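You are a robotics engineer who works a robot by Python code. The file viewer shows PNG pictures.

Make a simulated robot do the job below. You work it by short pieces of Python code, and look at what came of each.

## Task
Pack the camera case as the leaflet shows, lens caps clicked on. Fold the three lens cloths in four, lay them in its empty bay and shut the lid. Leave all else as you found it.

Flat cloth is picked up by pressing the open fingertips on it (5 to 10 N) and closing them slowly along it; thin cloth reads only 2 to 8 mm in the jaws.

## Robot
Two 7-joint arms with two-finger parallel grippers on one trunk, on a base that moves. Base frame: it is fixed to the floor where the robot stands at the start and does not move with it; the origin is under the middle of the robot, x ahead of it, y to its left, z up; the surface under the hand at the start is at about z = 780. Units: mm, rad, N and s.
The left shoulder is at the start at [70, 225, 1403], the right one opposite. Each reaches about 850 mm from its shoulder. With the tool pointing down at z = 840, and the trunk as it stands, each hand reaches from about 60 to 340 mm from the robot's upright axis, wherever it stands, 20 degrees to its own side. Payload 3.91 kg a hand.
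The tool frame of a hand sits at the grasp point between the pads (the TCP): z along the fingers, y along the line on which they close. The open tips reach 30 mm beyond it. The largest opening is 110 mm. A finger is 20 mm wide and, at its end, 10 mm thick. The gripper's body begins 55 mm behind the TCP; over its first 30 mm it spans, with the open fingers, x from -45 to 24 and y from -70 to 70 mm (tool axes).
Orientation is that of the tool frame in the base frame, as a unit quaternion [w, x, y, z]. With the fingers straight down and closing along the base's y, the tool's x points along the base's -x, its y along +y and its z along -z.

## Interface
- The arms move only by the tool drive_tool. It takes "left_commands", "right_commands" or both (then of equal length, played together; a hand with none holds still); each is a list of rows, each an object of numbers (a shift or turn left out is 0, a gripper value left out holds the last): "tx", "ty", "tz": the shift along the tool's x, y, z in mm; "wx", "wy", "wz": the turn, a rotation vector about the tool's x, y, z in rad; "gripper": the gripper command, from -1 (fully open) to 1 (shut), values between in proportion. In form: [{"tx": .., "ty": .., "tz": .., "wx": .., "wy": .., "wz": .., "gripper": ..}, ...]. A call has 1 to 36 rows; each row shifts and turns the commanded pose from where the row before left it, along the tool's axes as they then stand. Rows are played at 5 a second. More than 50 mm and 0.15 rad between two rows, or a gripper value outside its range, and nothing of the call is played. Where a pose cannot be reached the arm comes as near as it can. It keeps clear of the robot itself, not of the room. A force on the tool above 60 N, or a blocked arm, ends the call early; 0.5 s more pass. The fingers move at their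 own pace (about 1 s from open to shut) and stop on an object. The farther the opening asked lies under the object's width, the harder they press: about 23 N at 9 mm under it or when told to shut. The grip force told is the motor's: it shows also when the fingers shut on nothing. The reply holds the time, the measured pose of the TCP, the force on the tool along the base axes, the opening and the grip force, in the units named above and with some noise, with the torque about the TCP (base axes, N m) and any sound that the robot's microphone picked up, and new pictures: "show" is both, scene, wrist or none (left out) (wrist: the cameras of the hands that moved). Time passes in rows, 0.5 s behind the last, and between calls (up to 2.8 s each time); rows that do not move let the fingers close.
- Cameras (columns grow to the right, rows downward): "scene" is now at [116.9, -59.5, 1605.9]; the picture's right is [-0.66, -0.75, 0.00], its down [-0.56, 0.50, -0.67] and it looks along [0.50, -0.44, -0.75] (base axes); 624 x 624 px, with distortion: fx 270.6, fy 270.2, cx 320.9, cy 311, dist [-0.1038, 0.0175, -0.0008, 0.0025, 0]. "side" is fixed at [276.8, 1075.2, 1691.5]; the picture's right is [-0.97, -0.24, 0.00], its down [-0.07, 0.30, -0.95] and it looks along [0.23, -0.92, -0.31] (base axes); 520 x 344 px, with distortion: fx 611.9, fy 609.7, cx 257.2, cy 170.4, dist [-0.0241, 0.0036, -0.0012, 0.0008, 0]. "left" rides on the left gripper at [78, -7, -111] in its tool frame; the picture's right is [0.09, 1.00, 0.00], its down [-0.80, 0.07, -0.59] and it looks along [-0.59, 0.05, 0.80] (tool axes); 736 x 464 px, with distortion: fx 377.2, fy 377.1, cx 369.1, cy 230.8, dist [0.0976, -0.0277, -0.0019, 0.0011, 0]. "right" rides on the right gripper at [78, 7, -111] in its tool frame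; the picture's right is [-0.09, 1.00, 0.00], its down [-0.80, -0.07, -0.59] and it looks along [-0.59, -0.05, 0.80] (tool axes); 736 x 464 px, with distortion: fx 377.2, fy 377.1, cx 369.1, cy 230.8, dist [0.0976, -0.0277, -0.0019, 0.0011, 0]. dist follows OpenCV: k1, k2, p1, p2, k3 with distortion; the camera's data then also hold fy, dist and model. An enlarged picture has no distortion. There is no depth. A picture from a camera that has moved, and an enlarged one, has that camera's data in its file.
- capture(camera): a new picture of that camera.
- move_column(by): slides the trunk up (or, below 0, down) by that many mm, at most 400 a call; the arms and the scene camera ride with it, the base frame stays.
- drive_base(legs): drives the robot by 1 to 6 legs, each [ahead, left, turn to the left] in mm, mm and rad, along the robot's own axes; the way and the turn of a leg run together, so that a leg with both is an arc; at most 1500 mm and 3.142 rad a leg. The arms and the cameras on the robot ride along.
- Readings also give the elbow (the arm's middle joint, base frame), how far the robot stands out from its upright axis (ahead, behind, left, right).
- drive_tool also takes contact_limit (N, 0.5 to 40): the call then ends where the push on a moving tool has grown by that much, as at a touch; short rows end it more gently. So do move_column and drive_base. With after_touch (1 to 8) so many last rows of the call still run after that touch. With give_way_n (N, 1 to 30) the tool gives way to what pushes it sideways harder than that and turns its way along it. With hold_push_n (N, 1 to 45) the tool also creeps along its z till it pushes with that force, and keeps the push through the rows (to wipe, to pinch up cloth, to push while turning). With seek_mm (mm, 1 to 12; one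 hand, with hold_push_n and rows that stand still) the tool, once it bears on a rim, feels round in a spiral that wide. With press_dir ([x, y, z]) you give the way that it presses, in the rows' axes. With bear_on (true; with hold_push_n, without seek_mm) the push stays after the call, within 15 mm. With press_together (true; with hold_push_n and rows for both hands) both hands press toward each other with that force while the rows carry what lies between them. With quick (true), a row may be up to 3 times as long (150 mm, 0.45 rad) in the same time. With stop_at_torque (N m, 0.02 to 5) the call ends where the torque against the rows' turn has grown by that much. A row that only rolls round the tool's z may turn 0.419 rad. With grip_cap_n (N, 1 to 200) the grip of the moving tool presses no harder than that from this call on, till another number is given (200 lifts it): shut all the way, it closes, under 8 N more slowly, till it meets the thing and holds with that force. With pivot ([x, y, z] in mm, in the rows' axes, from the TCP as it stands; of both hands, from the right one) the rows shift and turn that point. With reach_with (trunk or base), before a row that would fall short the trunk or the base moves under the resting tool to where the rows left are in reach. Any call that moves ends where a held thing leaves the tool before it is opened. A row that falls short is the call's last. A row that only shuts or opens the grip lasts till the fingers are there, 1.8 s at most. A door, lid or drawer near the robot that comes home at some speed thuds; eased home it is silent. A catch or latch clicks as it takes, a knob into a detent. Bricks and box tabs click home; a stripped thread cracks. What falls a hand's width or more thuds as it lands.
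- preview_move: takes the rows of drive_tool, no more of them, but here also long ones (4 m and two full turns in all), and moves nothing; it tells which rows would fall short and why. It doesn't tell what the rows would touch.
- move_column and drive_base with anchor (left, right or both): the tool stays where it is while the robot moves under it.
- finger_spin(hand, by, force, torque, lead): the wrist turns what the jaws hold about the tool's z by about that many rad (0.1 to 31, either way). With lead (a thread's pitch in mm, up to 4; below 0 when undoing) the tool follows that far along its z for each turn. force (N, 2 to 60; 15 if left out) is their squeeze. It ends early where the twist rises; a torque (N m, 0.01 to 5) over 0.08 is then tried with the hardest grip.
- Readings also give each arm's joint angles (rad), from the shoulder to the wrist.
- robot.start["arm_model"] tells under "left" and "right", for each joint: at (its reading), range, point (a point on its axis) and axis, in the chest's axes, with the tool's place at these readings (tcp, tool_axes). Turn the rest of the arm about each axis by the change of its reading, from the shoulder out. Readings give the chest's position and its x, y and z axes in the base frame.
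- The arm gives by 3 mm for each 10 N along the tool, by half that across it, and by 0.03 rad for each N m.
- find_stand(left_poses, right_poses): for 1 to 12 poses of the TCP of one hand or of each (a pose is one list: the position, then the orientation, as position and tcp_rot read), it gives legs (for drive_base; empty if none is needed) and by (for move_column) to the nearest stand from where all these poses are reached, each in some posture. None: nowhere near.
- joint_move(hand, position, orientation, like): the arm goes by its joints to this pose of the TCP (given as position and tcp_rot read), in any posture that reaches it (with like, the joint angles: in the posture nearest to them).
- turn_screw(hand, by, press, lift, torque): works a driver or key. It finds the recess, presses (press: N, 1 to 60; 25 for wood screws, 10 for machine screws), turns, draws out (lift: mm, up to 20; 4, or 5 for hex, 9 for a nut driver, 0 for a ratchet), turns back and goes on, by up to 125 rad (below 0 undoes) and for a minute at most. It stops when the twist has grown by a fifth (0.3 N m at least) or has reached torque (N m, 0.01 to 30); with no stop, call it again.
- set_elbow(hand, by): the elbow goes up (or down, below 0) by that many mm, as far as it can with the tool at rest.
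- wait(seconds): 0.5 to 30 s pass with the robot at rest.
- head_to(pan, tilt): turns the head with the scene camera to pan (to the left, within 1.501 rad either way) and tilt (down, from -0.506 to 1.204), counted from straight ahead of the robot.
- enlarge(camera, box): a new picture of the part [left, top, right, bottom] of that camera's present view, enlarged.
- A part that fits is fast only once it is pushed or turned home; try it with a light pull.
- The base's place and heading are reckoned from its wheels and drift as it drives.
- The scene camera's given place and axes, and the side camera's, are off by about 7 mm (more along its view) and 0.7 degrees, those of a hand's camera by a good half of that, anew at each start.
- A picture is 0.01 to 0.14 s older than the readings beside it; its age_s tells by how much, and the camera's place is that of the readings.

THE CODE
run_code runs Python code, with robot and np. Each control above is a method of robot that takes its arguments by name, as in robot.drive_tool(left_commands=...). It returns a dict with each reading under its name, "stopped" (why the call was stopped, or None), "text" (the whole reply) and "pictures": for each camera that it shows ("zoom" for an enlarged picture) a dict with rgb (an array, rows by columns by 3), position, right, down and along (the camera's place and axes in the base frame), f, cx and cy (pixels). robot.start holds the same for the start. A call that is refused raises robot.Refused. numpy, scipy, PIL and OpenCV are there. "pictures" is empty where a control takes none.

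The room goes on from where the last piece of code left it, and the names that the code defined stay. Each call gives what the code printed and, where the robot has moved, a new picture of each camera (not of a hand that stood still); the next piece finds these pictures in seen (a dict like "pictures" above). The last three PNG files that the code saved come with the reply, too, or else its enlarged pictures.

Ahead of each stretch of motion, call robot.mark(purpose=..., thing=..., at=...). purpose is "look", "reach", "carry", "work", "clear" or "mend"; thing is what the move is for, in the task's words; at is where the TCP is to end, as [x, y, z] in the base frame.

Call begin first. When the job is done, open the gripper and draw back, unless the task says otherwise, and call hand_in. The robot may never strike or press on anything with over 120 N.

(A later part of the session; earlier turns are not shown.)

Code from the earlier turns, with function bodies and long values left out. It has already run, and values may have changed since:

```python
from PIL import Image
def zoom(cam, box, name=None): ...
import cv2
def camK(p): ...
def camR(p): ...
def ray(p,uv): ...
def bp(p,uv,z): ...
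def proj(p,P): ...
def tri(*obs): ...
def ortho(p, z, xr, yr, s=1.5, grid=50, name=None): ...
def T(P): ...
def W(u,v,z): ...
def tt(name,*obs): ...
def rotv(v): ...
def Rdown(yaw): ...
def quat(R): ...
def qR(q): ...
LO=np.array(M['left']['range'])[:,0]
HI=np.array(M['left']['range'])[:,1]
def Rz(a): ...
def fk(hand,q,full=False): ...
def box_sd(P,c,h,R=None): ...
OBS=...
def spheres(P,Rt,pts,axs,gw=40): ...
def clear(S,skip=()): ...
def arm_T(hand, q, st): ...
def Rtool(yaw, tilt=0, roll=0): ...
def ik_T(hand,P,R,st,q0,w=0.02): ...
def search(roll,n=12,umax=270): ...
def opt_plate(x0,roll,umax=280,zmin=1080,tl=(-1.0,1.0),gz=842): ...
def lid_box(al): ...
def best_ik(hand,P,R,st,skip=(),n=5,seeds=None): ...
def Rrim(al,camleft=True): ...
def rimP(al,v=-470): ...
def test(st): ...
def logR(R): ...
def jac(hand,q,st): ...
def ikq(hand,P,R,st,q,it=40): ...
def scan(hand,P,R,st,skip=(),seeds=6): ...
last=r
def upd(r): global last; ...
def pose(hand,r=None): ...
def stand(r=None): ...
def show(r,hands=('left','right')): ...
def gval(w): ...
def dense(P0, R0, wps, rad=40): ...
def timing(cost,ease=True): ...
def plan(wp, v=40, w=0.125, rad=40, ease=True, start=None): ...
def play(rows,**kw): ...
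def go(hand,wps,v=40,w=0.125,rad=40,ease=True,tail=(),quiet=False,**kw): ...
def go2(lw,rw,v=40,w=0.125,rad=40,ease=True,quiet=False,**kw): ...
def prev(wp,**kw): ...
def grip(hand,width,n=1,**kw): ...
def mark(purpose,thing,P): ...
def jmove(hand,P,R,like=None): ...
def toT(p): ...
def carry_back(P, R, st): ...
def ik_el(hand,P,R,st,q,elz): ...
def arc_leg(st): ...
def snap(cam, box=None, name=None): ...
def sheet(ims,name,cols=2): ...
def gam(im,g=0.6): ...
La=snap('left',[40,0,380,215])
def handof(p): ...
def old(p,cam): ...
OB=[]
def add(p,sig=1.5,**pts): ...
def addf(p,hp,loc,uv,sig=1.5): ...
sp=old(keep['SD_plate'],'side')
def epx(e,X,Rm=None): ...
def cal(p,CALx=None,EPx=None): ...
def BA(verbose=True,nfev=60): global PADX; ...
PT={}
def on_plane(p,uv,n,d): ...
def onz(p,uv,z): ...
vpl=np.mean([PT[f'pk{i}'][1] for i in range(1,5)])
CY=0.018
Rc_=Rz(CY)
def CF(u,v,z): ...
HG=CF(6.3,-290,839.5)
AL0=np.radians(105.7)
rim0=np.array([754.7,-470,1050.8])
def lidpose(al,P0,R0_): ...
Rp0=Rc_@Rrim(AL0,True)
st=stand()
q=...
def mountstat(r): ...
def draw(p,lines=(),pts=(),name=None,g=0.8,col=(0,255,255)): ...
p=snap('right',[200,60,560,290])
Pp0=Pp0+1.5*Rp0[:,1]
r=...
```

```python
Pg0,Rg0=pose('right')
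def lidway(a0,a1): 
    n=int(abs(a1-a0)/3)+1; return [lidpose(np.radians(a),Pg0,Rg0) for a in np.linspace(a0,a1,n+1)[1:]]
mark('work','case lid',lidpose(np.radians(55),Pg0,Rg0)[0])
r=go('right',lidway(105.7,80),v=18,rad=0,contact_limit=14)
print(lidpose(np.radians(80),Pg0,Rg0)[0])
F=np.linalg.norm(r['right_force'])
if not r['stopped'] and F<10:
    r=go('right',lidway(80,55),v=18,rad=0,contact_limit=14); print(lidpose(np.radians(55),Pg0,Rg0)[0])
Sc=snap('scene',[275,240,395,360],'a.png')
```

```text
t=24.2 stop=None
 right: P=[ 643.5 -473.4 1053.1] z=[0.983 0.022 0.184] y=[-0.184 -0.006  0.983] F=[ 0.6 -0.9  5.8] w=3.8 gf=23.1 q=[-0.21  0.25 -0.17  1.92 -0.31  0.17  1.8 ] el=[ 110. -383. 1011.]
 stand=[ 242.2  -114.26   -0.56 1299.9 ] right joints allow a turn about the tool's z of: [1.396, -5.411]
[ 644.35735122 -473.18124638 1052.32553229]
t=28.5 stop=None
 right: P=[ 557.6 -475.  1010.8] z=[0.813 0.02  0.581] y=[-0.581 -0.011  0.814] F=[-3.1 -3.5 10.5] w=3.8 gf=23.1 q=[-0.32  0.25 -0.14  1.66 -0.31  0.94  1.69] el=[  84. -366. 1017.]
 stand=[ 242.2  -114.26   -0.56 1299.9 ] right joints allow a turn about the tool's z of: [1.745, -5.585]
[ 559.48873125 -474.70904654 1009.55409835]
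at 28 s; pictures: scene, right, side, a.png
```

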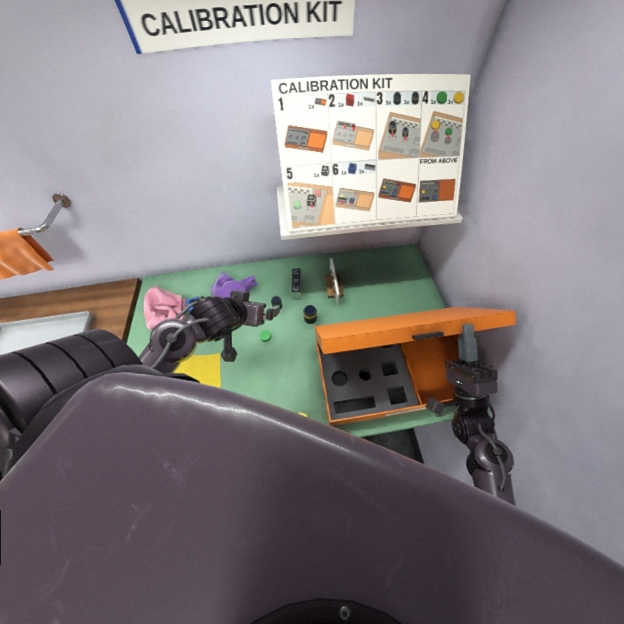

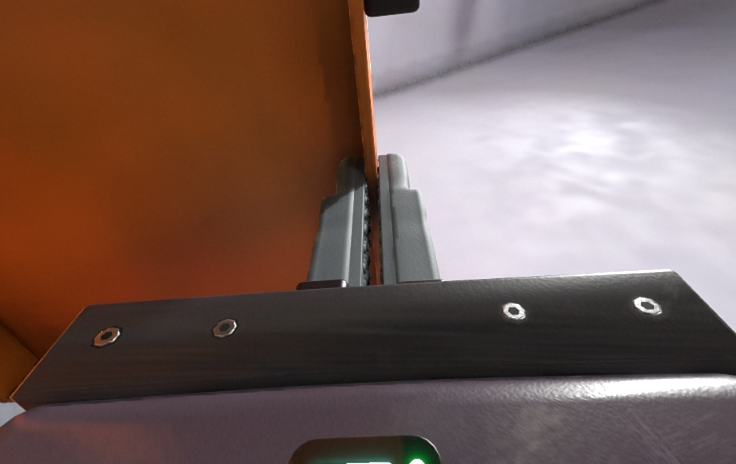

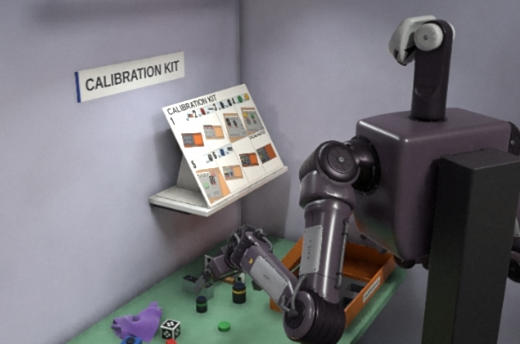

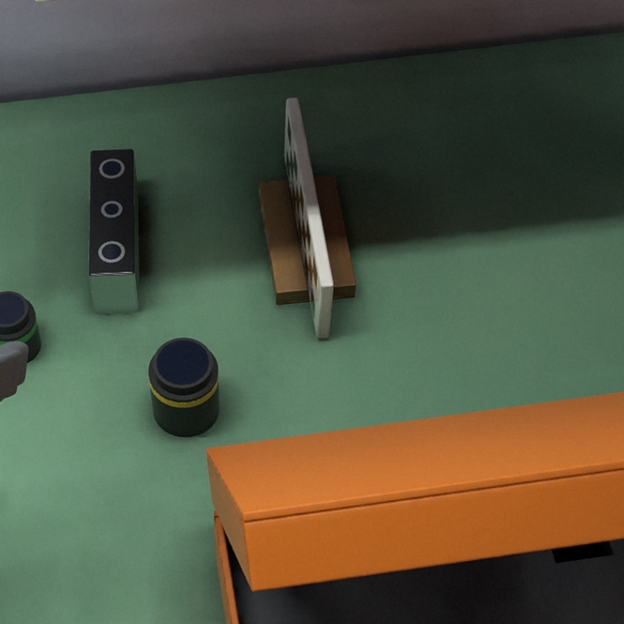

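```python
add(Sc,plN=(321,287),plF=(287,99),plNb=(316,336),bar3=(111,168),bar2=(111,209),bar1=(111,252),lensY=(182,363))
add(La,3,plN=(110,294),plNb=(163,163)); add(sp,2,plN=(388,132),plF=(193,75),plNb=(389,216))
BA(False); print({k:v.round(1) for k,v in PT.items() if k.startswith(('pk','pl','lens','bar1','bar3','shelf'))})
zt=(PT['plN'][2]+PT['plF'][2])/2
print([onz(Sc,uv,zt) for uv in [(321,287),(333,286),(287,99),(298,98)]])
print('stand',[onz(Sc,uv,793) for uv in [(259,182),(336,176),(276,293),(355,286)]])
print('lid now',onz(Sc,(217,515),833), onz(Sc,(207,449),860))
```

```text
nfev 4 rms 0.67 worst [(('left', 1, 'plNb'), 3.5), (('side', 0, 'plNb'), 2.9), (('scene', 0, 'lidTLi'), 2.2), (('scene', 1, 'plNb'), 1.7), (('scene', 1, 'lidTLi'), 1.5), (('side', 0, 'finger'), 1.4), (('scene', 1, 'plN'), 1.3), (('side', 0, 'plN'), 1.1)]
left [ 0.26 -0.3   0.13] [ 3.5 -5.2  2.9]
right [-0.37 -0.32 -0.1 ] [-0.9 -0.4  5.9]
scene [-0.09 -0.49 -0.12] [-0.6 -1.1 -3. ]
side [-0.59  0.02 -0.11] [ 0.7 -4.8  2.9]
{0: array([3.988, 1.997, 0.012])} padx 9.62
{'bar1': array([ 877.8, -140. ,  821.6]), 'bar3': array([ 943.3, -145.5,  821.9]), 'lensG': array([844.5, -74.6, 819.6]), 'lensY': array([ 785.7, -173.1,  832. ]), 'shelfFL': array([ 850.6, -121.7, 1061.4]), 'shelfFLb': array([ 852.1, -122.1, 1046.7]), 'shelfFR': array([ 865.7, -583.4, 1056.2]), 'shelfFRb': array([ 865.6, -585.2, 1042.6]), 'pk1': array([ 835.2, -257.7,  833.7]), 'pk2': array([ 848.7, -258. ,  833.7]), 'pk3': array([ 838.4, -262.5,  815.9]), 'pk4': array([ 850.7, -260.2,  816.9]), 'pk5': array([ 864.5, -260.5,  832.3]), 'pk6': array([ 879.9, -262.6,  832. ]), 'pk7': array([ 894.3, -262.7,  831.9]), 'pk8': array([ 908.6, -264.1,  831.8]), 'plF': array([ 972.5, -261.6,  837.7]), 'plN': array([ 823.3, -258.5,  839.6]),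 'plNb': array([ 827.5, -258.1,  783. ])}
[array([ 822.4, -258.8,  838.7]), array([ 822.1, -265.9,  838.7]), array([ 971.3, -261.4,  838.7]), array([ 971.2, -268.5,  838.7])]
stand [array([ 943.8, -239.8,  793. ]), array([ 942. , -290.6,  793. ]), array([ 854. , -237.8,  793. ]), array([ 852.6, -287.3,  793. ])]
lid now [ 687.2 -181.1  833. ] [ 712.5 -179.5  860. ]
at 28 s; pictures: none, as the robot has not moved
```

```python
def lid_box(al,thin=False):
    d=Rc_@np.array([-np.cos(al),0,np.sin(al)]); n=Rc_@np.array([np.sin(al),0,np.cos(al)]); y=Rc_[:,1]
    c=CF(6.3,-205,839.5)+d*112+n*(9 if not thin else 21)
    return (c,(14 if not thin else 2,205,106),np.stack([n,y,d],1))
OBS.update(shelf=((960,-352,1052),(105,231,9),Rz(0.03)),case=(CF(-108,-205,806),(108,205,27),Rc_),lensy=((785.7,-173,806),(20,20,27),None),bar=((910,-143,800),(50,14,22),Rz(-0.084)),
  plate=((896.5,-263.7,811),(75,4,28),None),wall=((1153,0,1000),(100,2000,1000),None),rwall=((500,-712,1000),(2000,100,1000),None),bracket=((1000,-165,1030),(60,15,15),None))
OBS['lid']=lid_box(np.radians(55))
def sim(hand,wps,q=None,skip=(),start=None,n=3,st=None,quiet=False,thr=40,**kw):
    q=np.array(last[hand+'_joint angles'] if q is None else q); st=st or stand()
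    _,ps=plan({hand:wps},start={hand:start} if start else None,**kw); Pi,Ri=ps[hand]; worst={}; jm=9
    for k in range(len(Pi)):
        q,e=ikq(hand,Pi[k],Ri[k],st,q); a=arm_T(hand,q,st)
        if e>1: print('short at',k,Pi[k].round(),round(e))
        jm=min(jm,np.minimum(q-LO,HI-q).min())
        for kk,v in clear(spheres(*a),skip).items():
            if v<worst.get(kk,(1e9,))[0]: worst[kk]=(round(v),k)
    if not quiet: print(len(Pi),'rows',{k:v for k,v in worst.items() if v[0]<thr},'jm',round(jm,2),'q',q.round(2),'el',a[2][3].round())
    return q
for gu,tl in ((890,0.55),(897,0.6),(897,0.65),(905,0.65),(897,0.7)):
    Rg=Rtool(-0.017,tl); tip=np.array([gu,-262.3-(gu-822)*0.017,838.5-14]); Pg=tip-30*Rg[:,2]; pre=Pg-38*Rg[:,2]
    print(gu,tl,Pg.round())
    q=sim('left',[(pre+[-5,90,10],Rg),(pre,Rg),(Pg,Rg),(Pg+[0,0,14],Rg),(Pg+[-35,0,70],Rg),(np.array([790,-70,935]),Rg)],skip=('plate',),rad=5,v=15)
```

```text
890 0.55 [ 874. -263.  850.]
41 rows {'shelf': (23, 21), 'lid': (32, 32)} jm 0.21 q [-0.29  0.35  0.04  2.14 -0.07 -1.4   0.75] el [ 422.  161. 1024.]
897 0.6 [ 880. -263.  849.]
41 rows {'shelf': (26, 26), 'lid': (29, 32)} jm 0.21 q [-0.32  0.44 -0.03  2.15  0.06 -1.35  0.75] el [ 431.  184. 1036.]
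897 0.65 [ 879. -263.  848.]
41 rows {'shelf': (31, 26), 'lid': (22, 32)} jm 0.21 q [-0.34  0.53 -0.11  2.16  0.21 -1.3   0.72] el [ 442.  203. 1048.]
905 0.65 [ 887. -263.  848.]
41 rows {'shelf': (26, 26), 'lid': (26, 32)} jm 0.21 q [-0.34  0.54 -0.1   2.16  0.2  -1.3   0.74] el [ 443.  204. 1048.]
897 0.7 [ 878. -263.  847.]
41 rows {'shelf': (36, 26), 'lid': (14, 18)} jm 0.21 q [-0.34  0.62 -0.19  2.16  0.37 -1.26  0.69] el [ 455.  218. 1060.]
at 28 s; pictures: none, as the robot has not moved
```

```python
Rg=Rtool(-0.017,0.6); tip=np.array([897,-263.6,838.5-15]); Pg=tip-30*Rg[:,2]; pre=Pg-36*Rg[:,2]
mark('reach','checker plate',Pg)
r=go('left',[(pre+[-12,90,15],Rg,36),(pre,Rg)],v=[35,22],rad=45,show='wrist'); mountstat(r)
print({k:round(v) for k,v in clear(spheres(*arm_T('left',r['left_joint angles'],stand()))).items() if v<60})
Lp=snap('left',[230,40,510,320]); Sp=snap('scene',[275,240,395,360],'b.png')
draw(Lp,[[PT['plN'],PT['plF']],[PT['plN']-[0,7,0],PT['plF']-[0,7,0]]],name='a.png',g=0.6);
```

```text
t=31.1 stop=None
 left: P=[ 859.5 -263.7  878.5] z=[ 0.568 -0.004 -0.823] y=[0.013 1.    0.004] F=[-2.7  0.4 -0.5] w=35.7 gf=0.0 q=[ 0.38  0.35 -0.65  1.47  0.2  -1.32  0.97] el=[ 573.   51. 1041.]
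 stand=[ 242.2  -114.26   -0.56 1299.9 ] left joints allow a turn about the tool's z of: [6.283, -2.269]
mount left [  77.63   -6.66 -111.62]
{'shelf': 46, 'lid': 31}
at 31 s; pictures: scene, left, side, b.png, a.png
```

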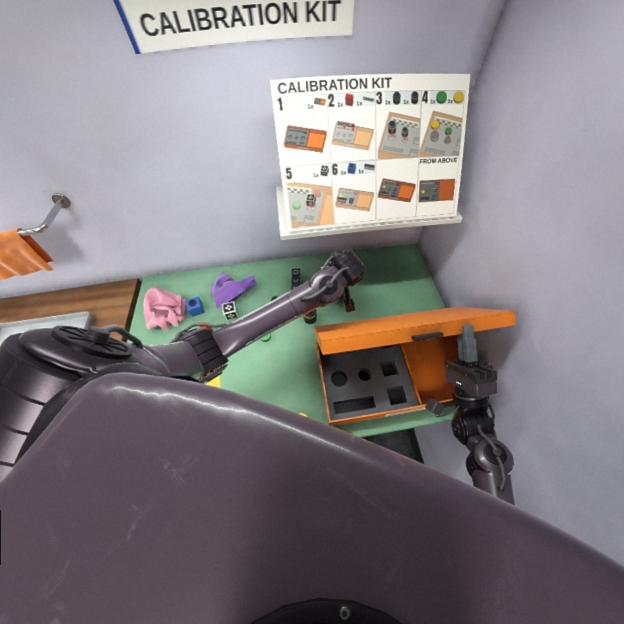

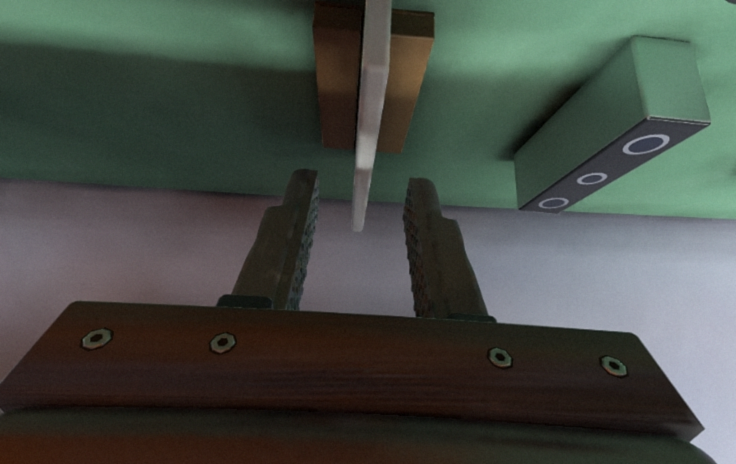

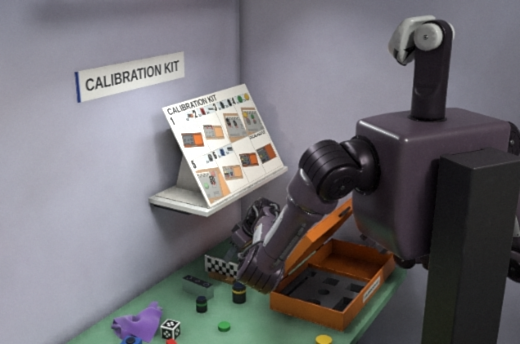

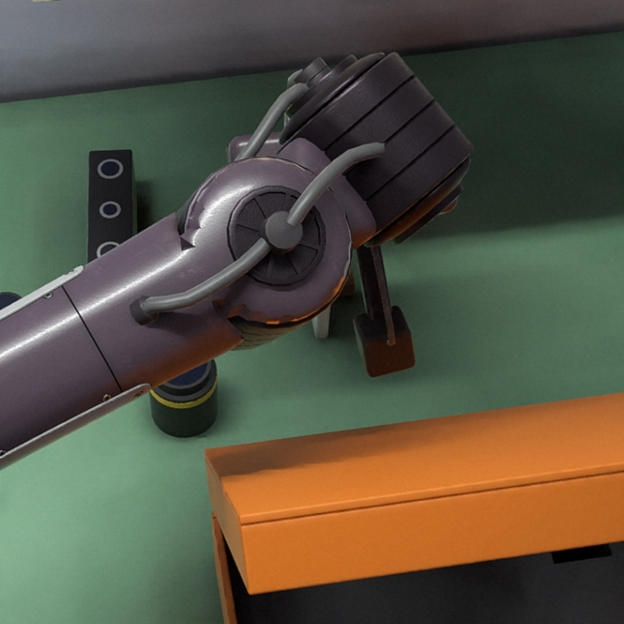

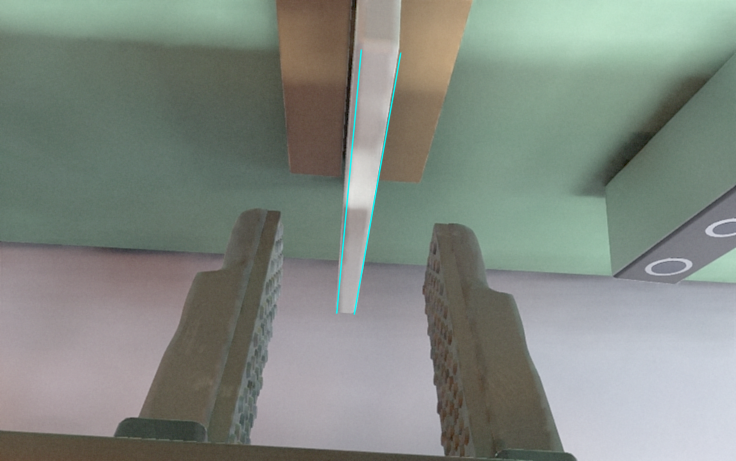

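```python
Lz=snap('left',[320,0,420,120]); Image.fromarray(gam(Lz['rgb'],0.5)).save('a.png')
add(Lp,2,plN=(399,52),plF=(355,314))
P,R=handof(Lp); print(P.round(1),pose('left')[0].round(1), R.T@(onz(Lp,(380,52),838.7)-P), R.T@(onz(Lp,(346.5,314),838.7)-P))
r=go('left',[(Pg,Rg)],v=16,contact_limit=8)
if not r['stopped']: r=grip('left',0,grip_cap_n=30)
```

```text
[ 859.4 -263.5  879. ] [ 859.5 -263.7  878.5] [51.48328444  0.89875979 13.46054932] [-68.49899854   0.36117294  95.98068488]
t=33.0 stop=None
 left: P=[ 880.  -263.1  848.1] z=[ 0.558 -0.012 -0.829] y=[ 0.018  1.    -0.003] F=[-2.2 -0.5 -0.7] w=35.7 gf=0.1 q=[ 0.4   0.31 -0.61  1.33  0.16 -1.21  0.96] el=[ 572.   37. 1040.]
 stand=[ 242.2  -114.26   -0.56 1299.9 ] left joints allow a turn about the tool's z of: [6.283, -2.094]
t=34.0 stop=None
 left: P=[ 880.4 -263.4  847.8] z=[ 0.558 -0.012 -0.829] y=[ 0.018  1.    -0.003] F=[-2.1  0.5  0.7] w=7.3 gf=22.7 q=[ 0.4   0.31 -0.61  1.32  0.16 -1.21  0.96] el=[ 572.   37. 1040.]
 stand=[ 242.2  -114.26   -0.56 1299.9 ] left joints allow a turn about the tool's z of: [6.283, -2.094]
at 34 s; pictures: scene, left, side, a.png
```

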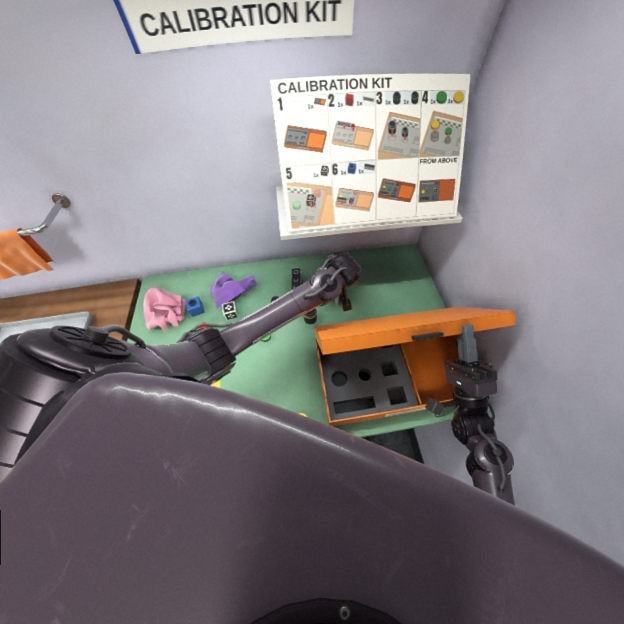

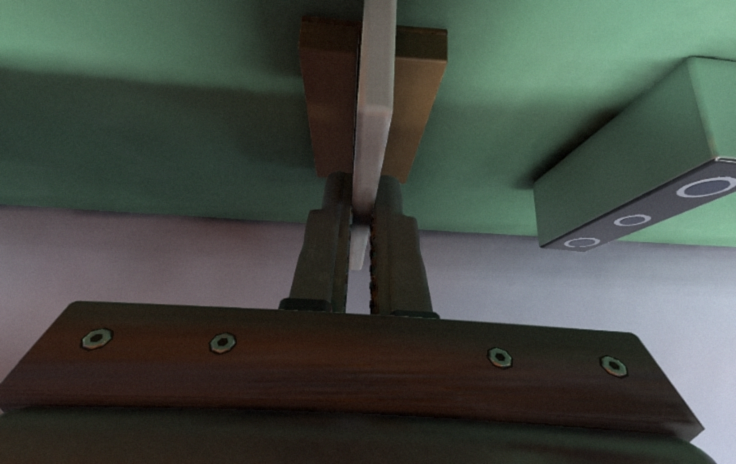

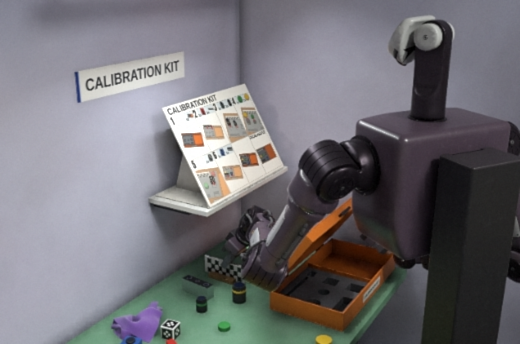

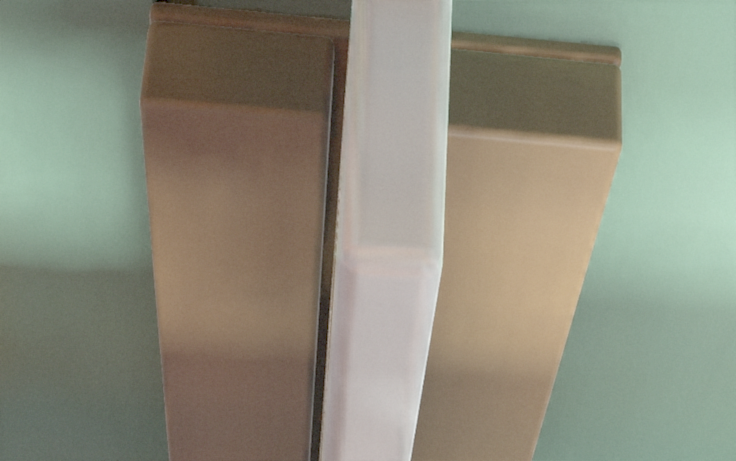

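```python
Ph,Rh=pose('left')
plate_in=(Rh.T@(np.array([896.8,-263.7,811.0])-Ph), Rh.T@Rz(-0.017)); print(plate_in[0])
Pw=np.array([760,-60,945.])
wps=[(Ph+[0,0,16],Rg),(Ph+[-33,0,72],Rg),(Pw,Rg)]
sim('left',wps,skip=('plate',),rad=[8,25],v=[10,22,36])
mark('carry','checker plate',Pw)
r=go('left',wps,rad=[8,25],v=[10,22,36],show='wrist')
Sd=snap('scene',[200,250,350,400],'a.png'); Ss=snap('side',[170,190,300,320],'b.png')
```

```text
[ 6.95954107  0.07567012 39.67978208]
12 rows {'shelf': (26, 1), 'lid': (22, 7)} jm 0.25 q [-0.43  0.49 -0.04  2.26  0.17 -1.36  0.71] el [ 415.  207. 1049.]
t=37.0 stop=None
 left: P=[760.5 -58.7 943.9] z=[ 0.564 -0.014 -0.826] y=[ 0.019  1.    -0.004] F=[-1.8  0.3 -1.6] w=7.3 gf=22.8 q=[-0.45  0.46 -0.02  2.27  0.18 -1.34  0.68] el=[ 406.  201. 1049.]
 stand=[ 242.2  -114.26   -0.56 1299.9 ] left joints allow a turn about the tool's z of: [5.76, -3.142]
at 37 s; pictures: scene, left, side, a.png, b.png
```

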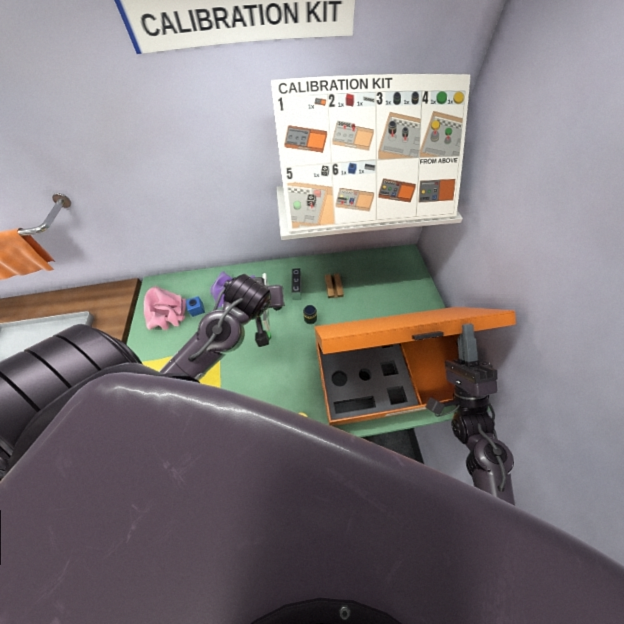

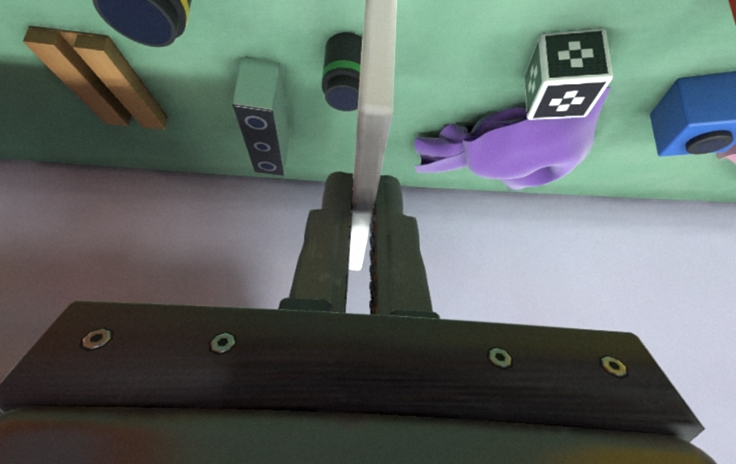

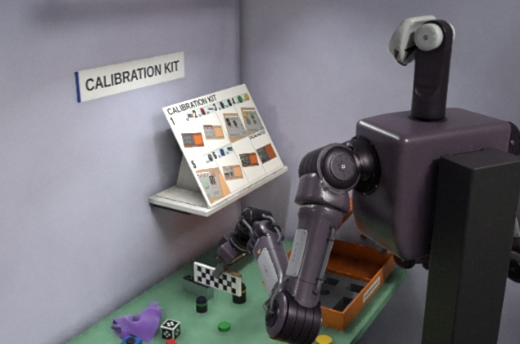

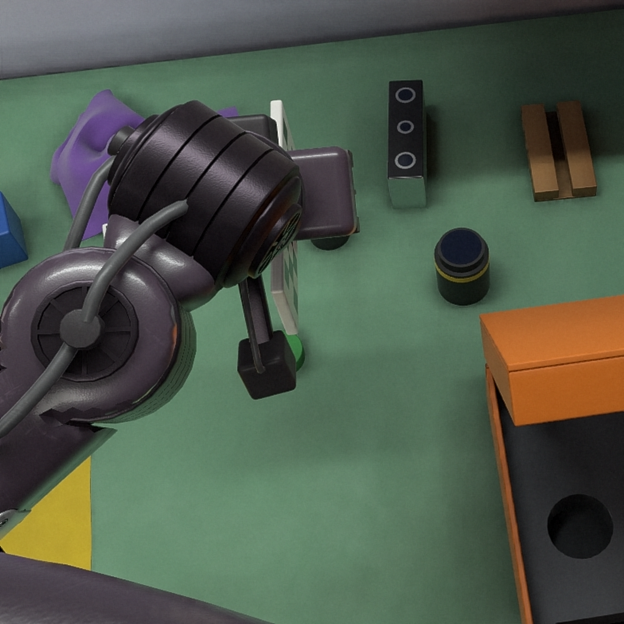

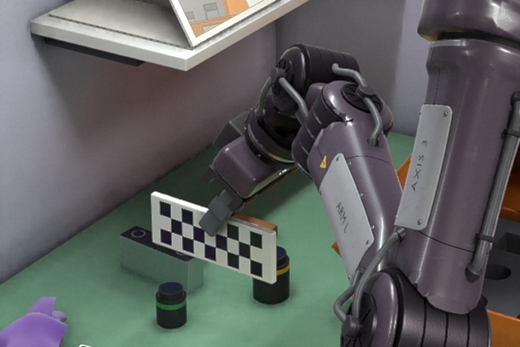

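```python
z=snap('scene',[245,272,295,337]); Image.fromarray(gam(z['rgb'],0.7)).save('a.png')
z=snap('scene',[325,88,425,160],'b.png')
z=snap('scene',[375,155,465,225],'c.png')
Lv=snap('left',[330,0,736,200]); Lv2=snap('left',[0,0,400,200])
```

```text
at 37 s; pictures: a.png, b.png, c.png
```

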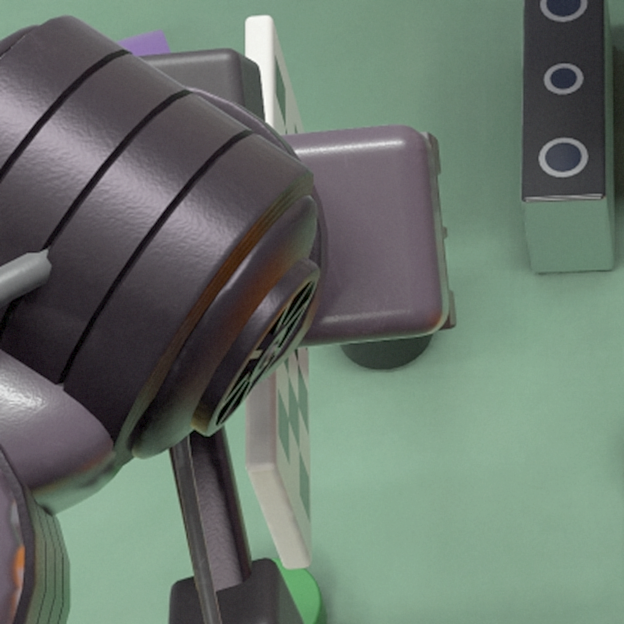

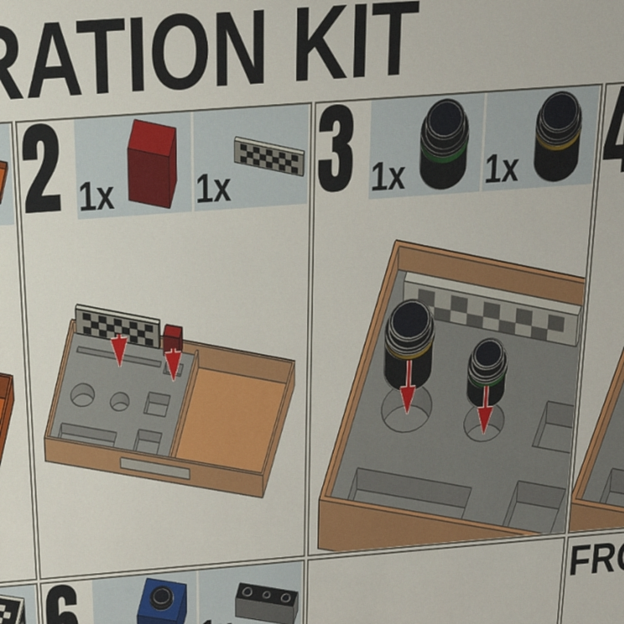

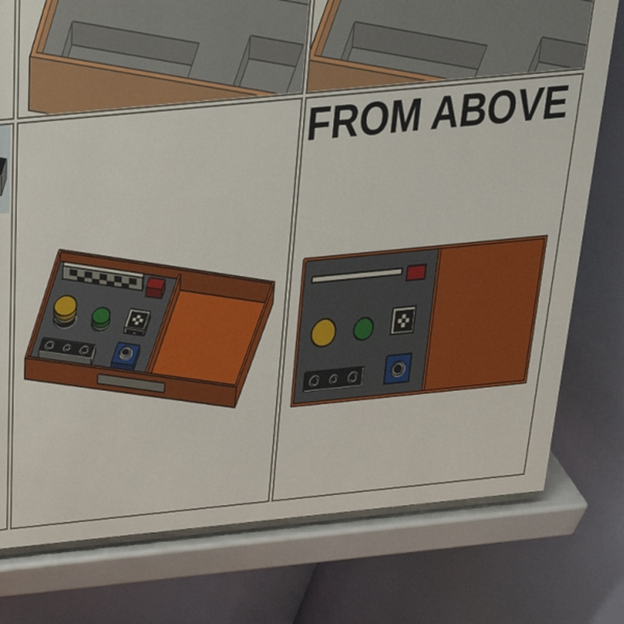

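```python
mark('work','case lid',Pg0)
r=go('right',lidway(55,105.5),v=24,rad=0)
Pk=np.array([440,-490,985.]); Rk=Rc_@Rrim(np.radians(95),True)
if not r['stopped']:
    mark('clear','case lid',Pk)
    r=grip('right',30,grip_cap_n=200)
    P,R=pose('right')
    wps=[(P-45*R[:,2],R),(Pk,Rk)]
    sim('right',wps,skip=('lid',),thr=90)
    r=go('right',wps,v=[22,40],rad=20)
OBS['lid']=lid_box(AL0,True)
SC2=snap('scene',[305,310,425,430],'a.png')
```

```text
t=39.5 stop=None
 right: P=[ 741.5 -471.4 1054.6] z=[ 0.966  0.015 -0.258] y=[0.258 0.003 0.966] F=[-1.2 -0.5  7.3] w=3.8 gf=23.7 q=[ 0.18  0.18 -0.29  1.8  -0.41 -0.51  1.92] el=[ 217. -422. 1012.]
 stand=[ 242.11 -114.29   -0.56 1300.2 ] right joints allow a turn about the tool's z of: [1.047, -6.283]
t=41.0 stop=None
 right: P=[ 742.1 -471.  1054.6] z=[ 0.965  0.015 -0.262] y=[0.262 0.004 0.965] F=[ 0.1 -0.2  1.1] w=29.7 gf=0.0 q=[ 0.17  0.18 -0.29  1.8  -0.41 -0.51  1.92] el=[ 217. -422. 1012.]
 stand=[ 242.2  -114.26   -0.56 1300.2 ] right joints allow a turn about the tool's z of: [0.873, -6.283]
10 rows {'rwall': (59, 9)} jm 0.27 q [-0.88  0.41  0.26  2.18 -0.44  0.33  1.88] el [ -51. -344. 1112.]
t=44.3 stop=None
 right: P=[ 441.9 -490.7  984.2] z=[ 0.995  0.024 -0.098] y=[ 0.098 -0.001  0.995] F=[ 1.3 -0.   3.5] w=29.7 gf=0.1 q=[-0.87  0.4   0.26  2.19 -0.47  0.31  1.88] el=[ -50. -342. 1109.]
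 stand=[ 242.2  -114.26   -0.56 1300.3 ] right joints allow a turn about the tool's z of: [1.222, -5.236]
at 44 s; pictures: scene, right, side, a.png
```

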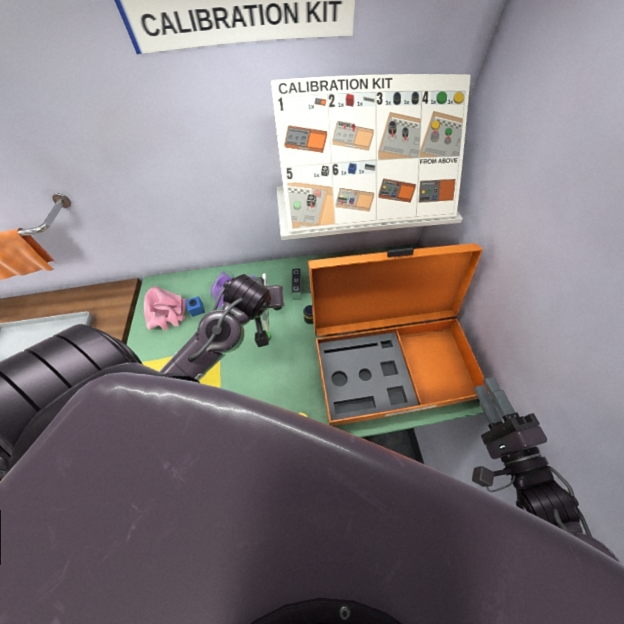

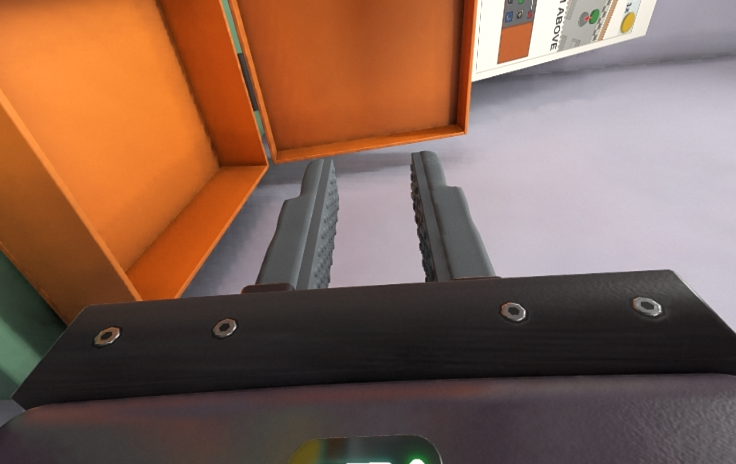

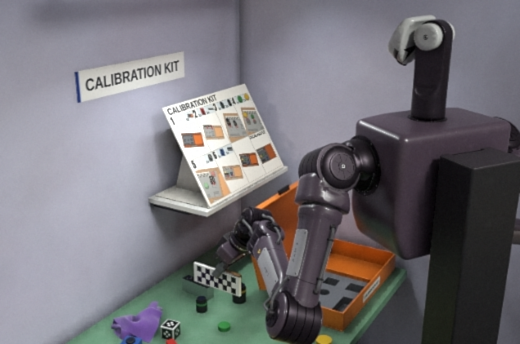

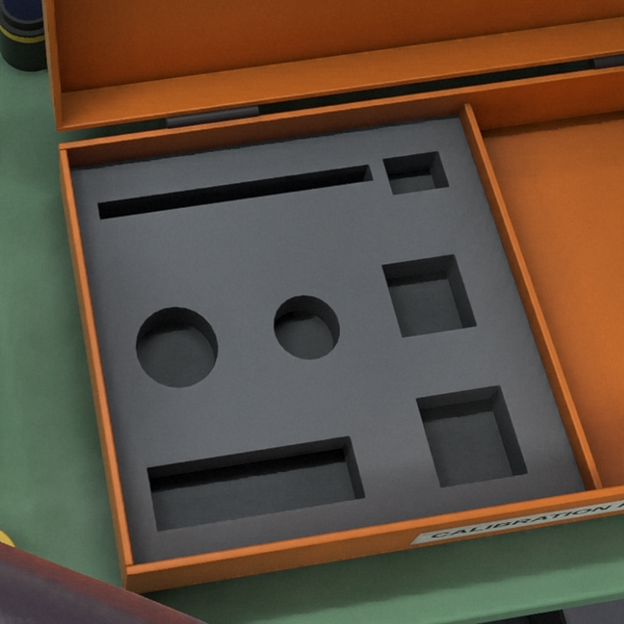

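```python
def hand_for(obj_in,Po,Ro):
    R=Ro@obj_in[1].T; return np.array(Po,float)-R@obj_in[0],R
slotc=np.mean([PT['slot'+k] for k in('BL','BR','FL','FR')],0); print(slotc)
Ps,Rs=hand_for(plate_in,[slotc[0],slotc[1],811.5],Rz(CY-np.pi/2)); print(Ps)
Pv=Ps+[-42,45,72]
wps=[(np.array([655,-80,942.]),Rtool(-1.0,0.6)),(Pv,Rs)]
q=sim('left',wps,thr=70,skip=('plate',))
sim('left',[(Ps+[0,0,36],Rs),(Ps,Rs)],q=q,start=(Pv,Rs),thr=70,skip=('plate',))
mark('carry','checker plate',Ps)
r=go('left',wps,rad=50,show='wrist'); mountstat(r)
Lf=snap('left',[0,0,520,320],'a.png')
def rect(n): return [PT[n+k] for k in('BL','BR','FR','FL','BL')]
draw(Lf,[rect(n) for n in('slot','red','cube','blue','bar')],[PT['holeY'],PT['holeG']],name='a.png',g=0.6);
```

```text
[ 658.93236427 -273.43000587  810.30552676]
[ 658.68158344 -257.04027882  848.3       ]
14 rows {'lid': (63, 13)} jm 0.0 q [-0.18  0.33 -0.01  2.13 -1.47 -0.81  0.75] el [ 446.  138. 1017.]
4 rows {'lid': (3, 3), 'case': (55, 3)} jm 0.03 q [-0.08  0.26 -0.11  1.78 -1.14 -0.83  0.36] el [ 457.  104. 1009.]
t=49.2 stop=None
 left: P=[ 618.  -213.2  919.9] z=[ 0.013 -0.556 -0.831] y=[1.    0.016 0.005] F=[-2.4  2.7 -1.5] w=7.3 gf=23.4 q=[-0.1   0.72 -0.28  2.18 -1.14 -0.63  0.89] el=[ 522.  204. 1071.]
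 stand=[ 242.2  -114.26   -0.56 1300.2 ] left joints allow a turn about the tool's z of: [4.014, -2.269]
mount left [  78.42   -6.6  -111.68]
at 49 s; pictures: scene, left, side, a.png
```

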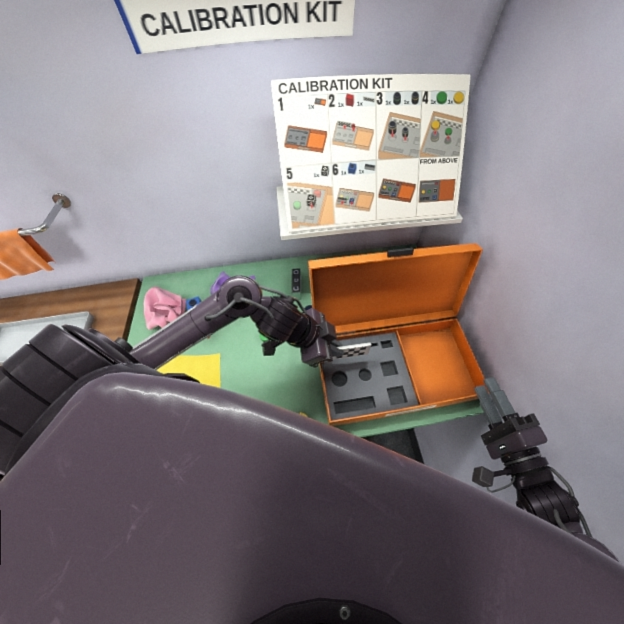

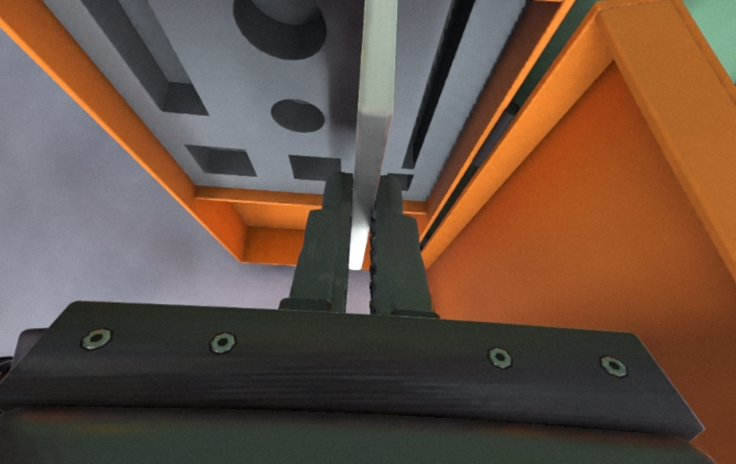

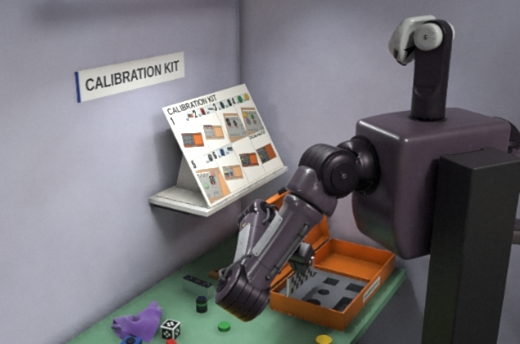

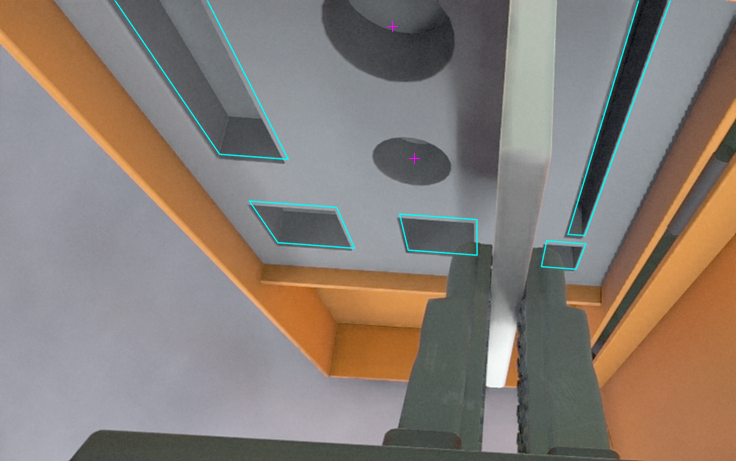

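```python
Lf1=snap('left',[140,60,360,198]); Lf2=snap('left',[330,60,550,198])
Lf3=snap('left',[200,0,500,140])
sheet([gam(Lf1['rgb']),gam(Lf2['rgb']),gam(Lf3['rgb'])],'a.png')
Sf=snap('scene',[315,325,405,415]); Image.fromarray(gam(Sf['rgb'],0.8)).save('b.png')
```

```text
at 49 s; pictures: a.png, b.png
```

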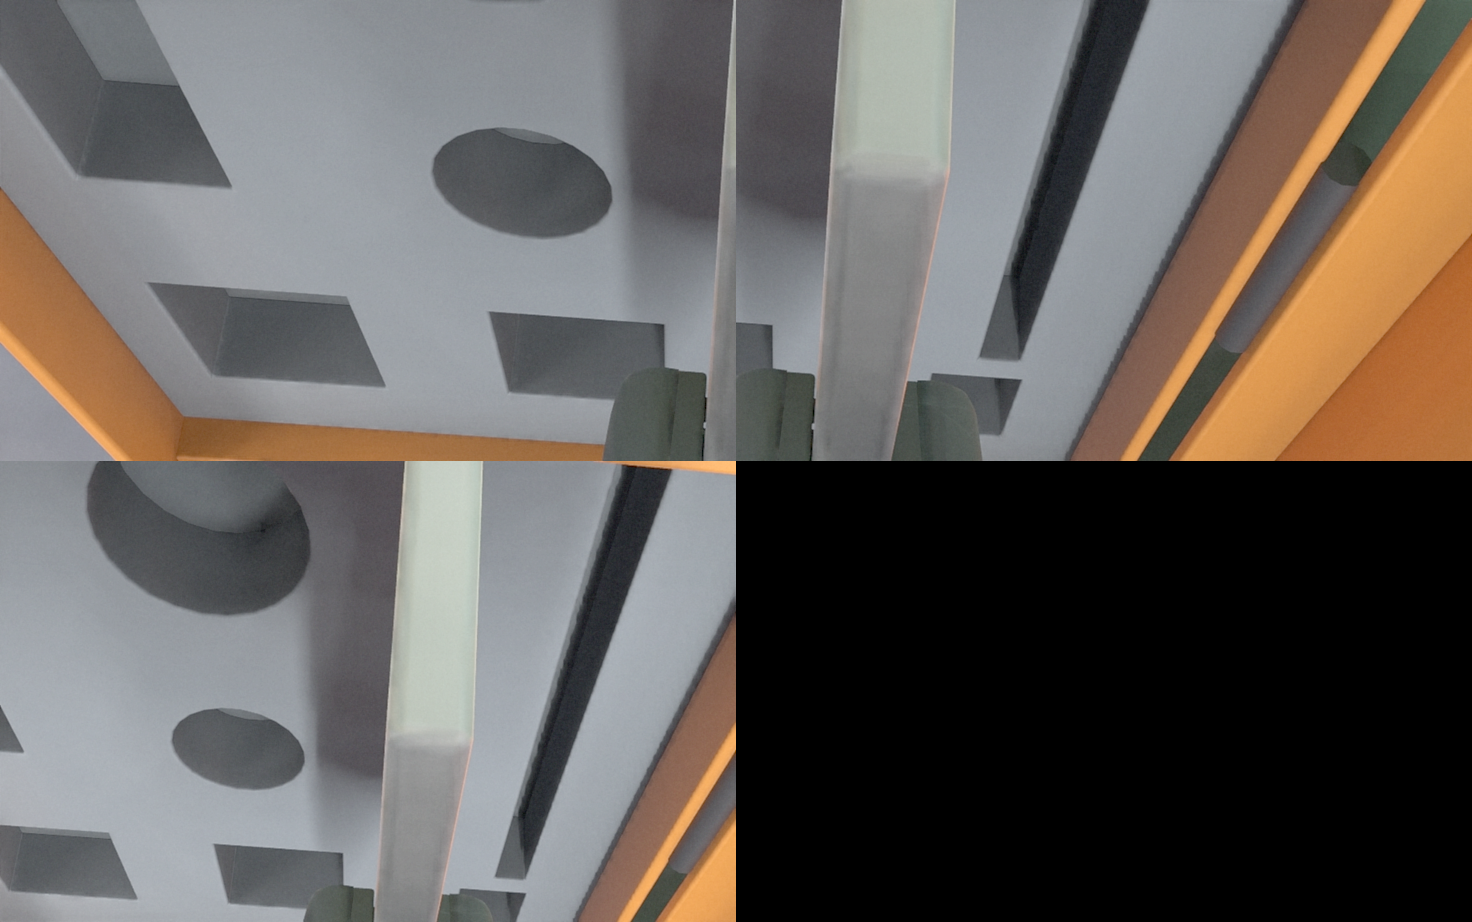

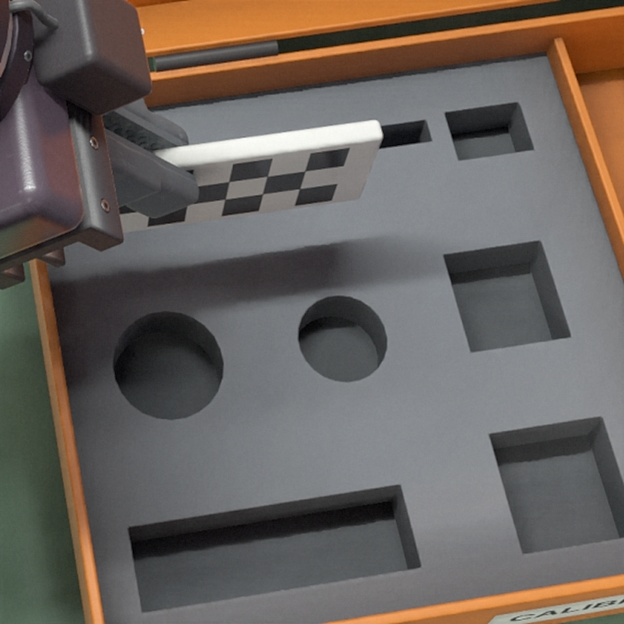

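```python
add(Lf1,barFR=(79,177),barBR=(232,187),blueFL=(147,282),blueBL=(347,296),blueFR=(214,377),blueBR=(386,387),cubeFL=(488,311),cubeBL=(665,324),cubeFR=(509,392))
add(Lf2,slotFR=(242,358),slotBR=(285,361),redFL=(195,373),redBL=(286,379),redBR=(266,435))
add(Sf,redBL=(445,112),redBR=(518,102),redFL=(459,161),redFR=(535,150),slotBR=(426,120),slotFR=(432,141),cubeBL=(443,254),cubeBR=(540,241),cubeFL=(471,352),cubeFR=(571,338),blueBL=(489,434),blueBR=(601,417),blueFL=(523,553),barBL=(128,527),barBR=(400,485),barFL=(142,611),barFR=(421,569),holeY=(168.5,365),holeG=(343,338.5))
BA()
zf=PT['slotFR'][2]
print('slot near',onz(Lf3,(620,5),zf),onz(Lf3,(671,8),zf),'far',onz(Lf2,(242,358),zf),onz(Lf2,(285,361),zf))
print('floor',on_plane(Lf1,(104,81),(0,1,0),PT['barFR'][1]),on_plane(Lf1,(230,296),(0,1,0),PT['blueFR'][1]))
P,R=handof(Lf1); print(P.round(1),pose('left')[0].round(1))
Po=P+R@plate_in[0]; Ro=R@plate_in[1]
def boxlines(Po,Ro,h):
    c=lambda a,b,d:Po+Ro@(np.array([a,b,d])*h)
    return [[c(-1,-1,d),c(1,-1,d),c(1,1,d),c(-1,1,d),c(-1,-1,d)] for d in(-1,1)]+[[c(a,b,-1),c(a,b,1)] for a in(-1,1) for b in(-1,1)]
Lf4=snap('left',[250,0,500,290])
sheet([draw(Sf,boxlines(Po,Ro,[74.5,3.6,27.5])+[rect('slot')]),draw(Lf4,boxlines(Po,Ro,[74.5,3.6,27.5])+[rect('slot')])],'a.png')
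```

```text
nfev 4 rms 0.64 worst [(('left', 1, 'plNb'), 3.5), (('side', 0, 'plNb'), 2.9), (('scene', 0, 'lidTLi'), 2.1), (('scene', 1, 'plNb'), 1.8), (('scene', 1, 'plN'), 1.6), (('side', 0, 'finger'), 1.5), (('scene', 1, 'lidTLi'), 1.4), (('scene', 1, 'lensG'), 1.3)]
left [ 0.31 -0.36  0.13] [ 3.6 -5.   2.9]
right [-0.38 -0.26 -0.1 ] [-1.1 -0.4  5.9]
scene [-0.11 -0.58 -0.15] [ 0.9 -1.  -2.7]
side [-0.6   0.04 -0.13] [ 0.3 -5.   3. ]
{0: array([4.211, 1.658, 0.012])} padx 9.62
bar1[ 877.4 -140.2  821.5]  bar2[ 910.4 -143.   821.4]  bar3[ 942.8 -145.6  821.8]  barBL[ 518.8 -202.6  812.5]  barBR[ 520.7 -304.1  812.5]  barFL[ 489.3 -203.1  812.5]  barFR[ 491.1 -304.9  812.5]  blueBL[ 534.5 -341.4  812.5]  blueBR[ 535.2 -384.7  812.5]  blueFL[ 490.9 -342.3  812.5]  blueFR[ 491.8 -385.6  812.5]  capG[743.2 -34.6 785.4]  caseBL[ 687.4 -180.6  835.3]  caseFL[ 471.2 -183.5  829.8]  cubeBL[ 605.7 -341.9  812.5]  cubeBR[ 606.4 -381.3  812.5]  cubeFL[ 565.8 -342.7  812.5]  cubeFR[ 566.4 -382.   812.5]  frameBR[ 870.5 -556.3 1068.3]  holeG[ 577.6 -295.4  812.5]  holeY[ 576.3 -227.3  812.5]  leafBR[ 866.7 -564.1 1062.5]  lensG[844.1 -74.7 819.6]  lensY[ 785.5 -173.3  831.8]  lidBL[ 691.9 -179.7  845.6]  lidTLi[ 749.1 -180.  1049.6]  lidTLo[ 777.1 -178.8 1046.3]  lidTRi[ 758.7 -590.3 1050. ]  pk1[ 834.7 -257.5  833.7]  pk2[ 848.2 -257.8  833.8]  pk3[ 837.8 -262.3  815.9]  pk4[ 850.2 -260.1  816.9]  pk5[ 863.9 -260.4  832.3]  pk6[ 879.3 -262.5  832. ]  pk7[ 893.8 -262.7  831.9]  pk8[ 908.1 -264.1  831.7]  plF[ 971.6 -261.3  837.9]  plN[ 823.  -258.7  839.7]  plNb[ 827.1 -258.2  782.9]  redBL[ 665.9 -357.9  812.5]  redBR[ 666.6 -389.2  812.4]  redFL[ 643.9 -358.1  812.5]  redFR[ 645.1 -389.9  812.5]  shelfFL[ 850.5 -122.1 1060.9]  shelfFLb[ 852.  -122.5 1046.3]  shelfFR[ 864.7 -582.7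 1056.6]  shelfFRb[ 864.4 -584.4 1043.1]  slotBL[ 660.8 -198.   812.5]  slotBR[ 663.7 -349.2  812.5]  slotFL[ 651.4 -198.   812.5]  slotFR[ 654.  -349.3  812.5]
slot near [ 651.9 -204.4  812.5] [ 660.8 -203.9  812.5] far [ 653.6 -349.4  812.5] [ 663.7 -349.2  812.5]
floor [ 491.2 -304.9  789.5] [ 491.7 -385.6  789.1]
[ 618.3 -212.5  920.2] [ 618.  -213.2  919.9]
at 49 s; pictures: a.png
```

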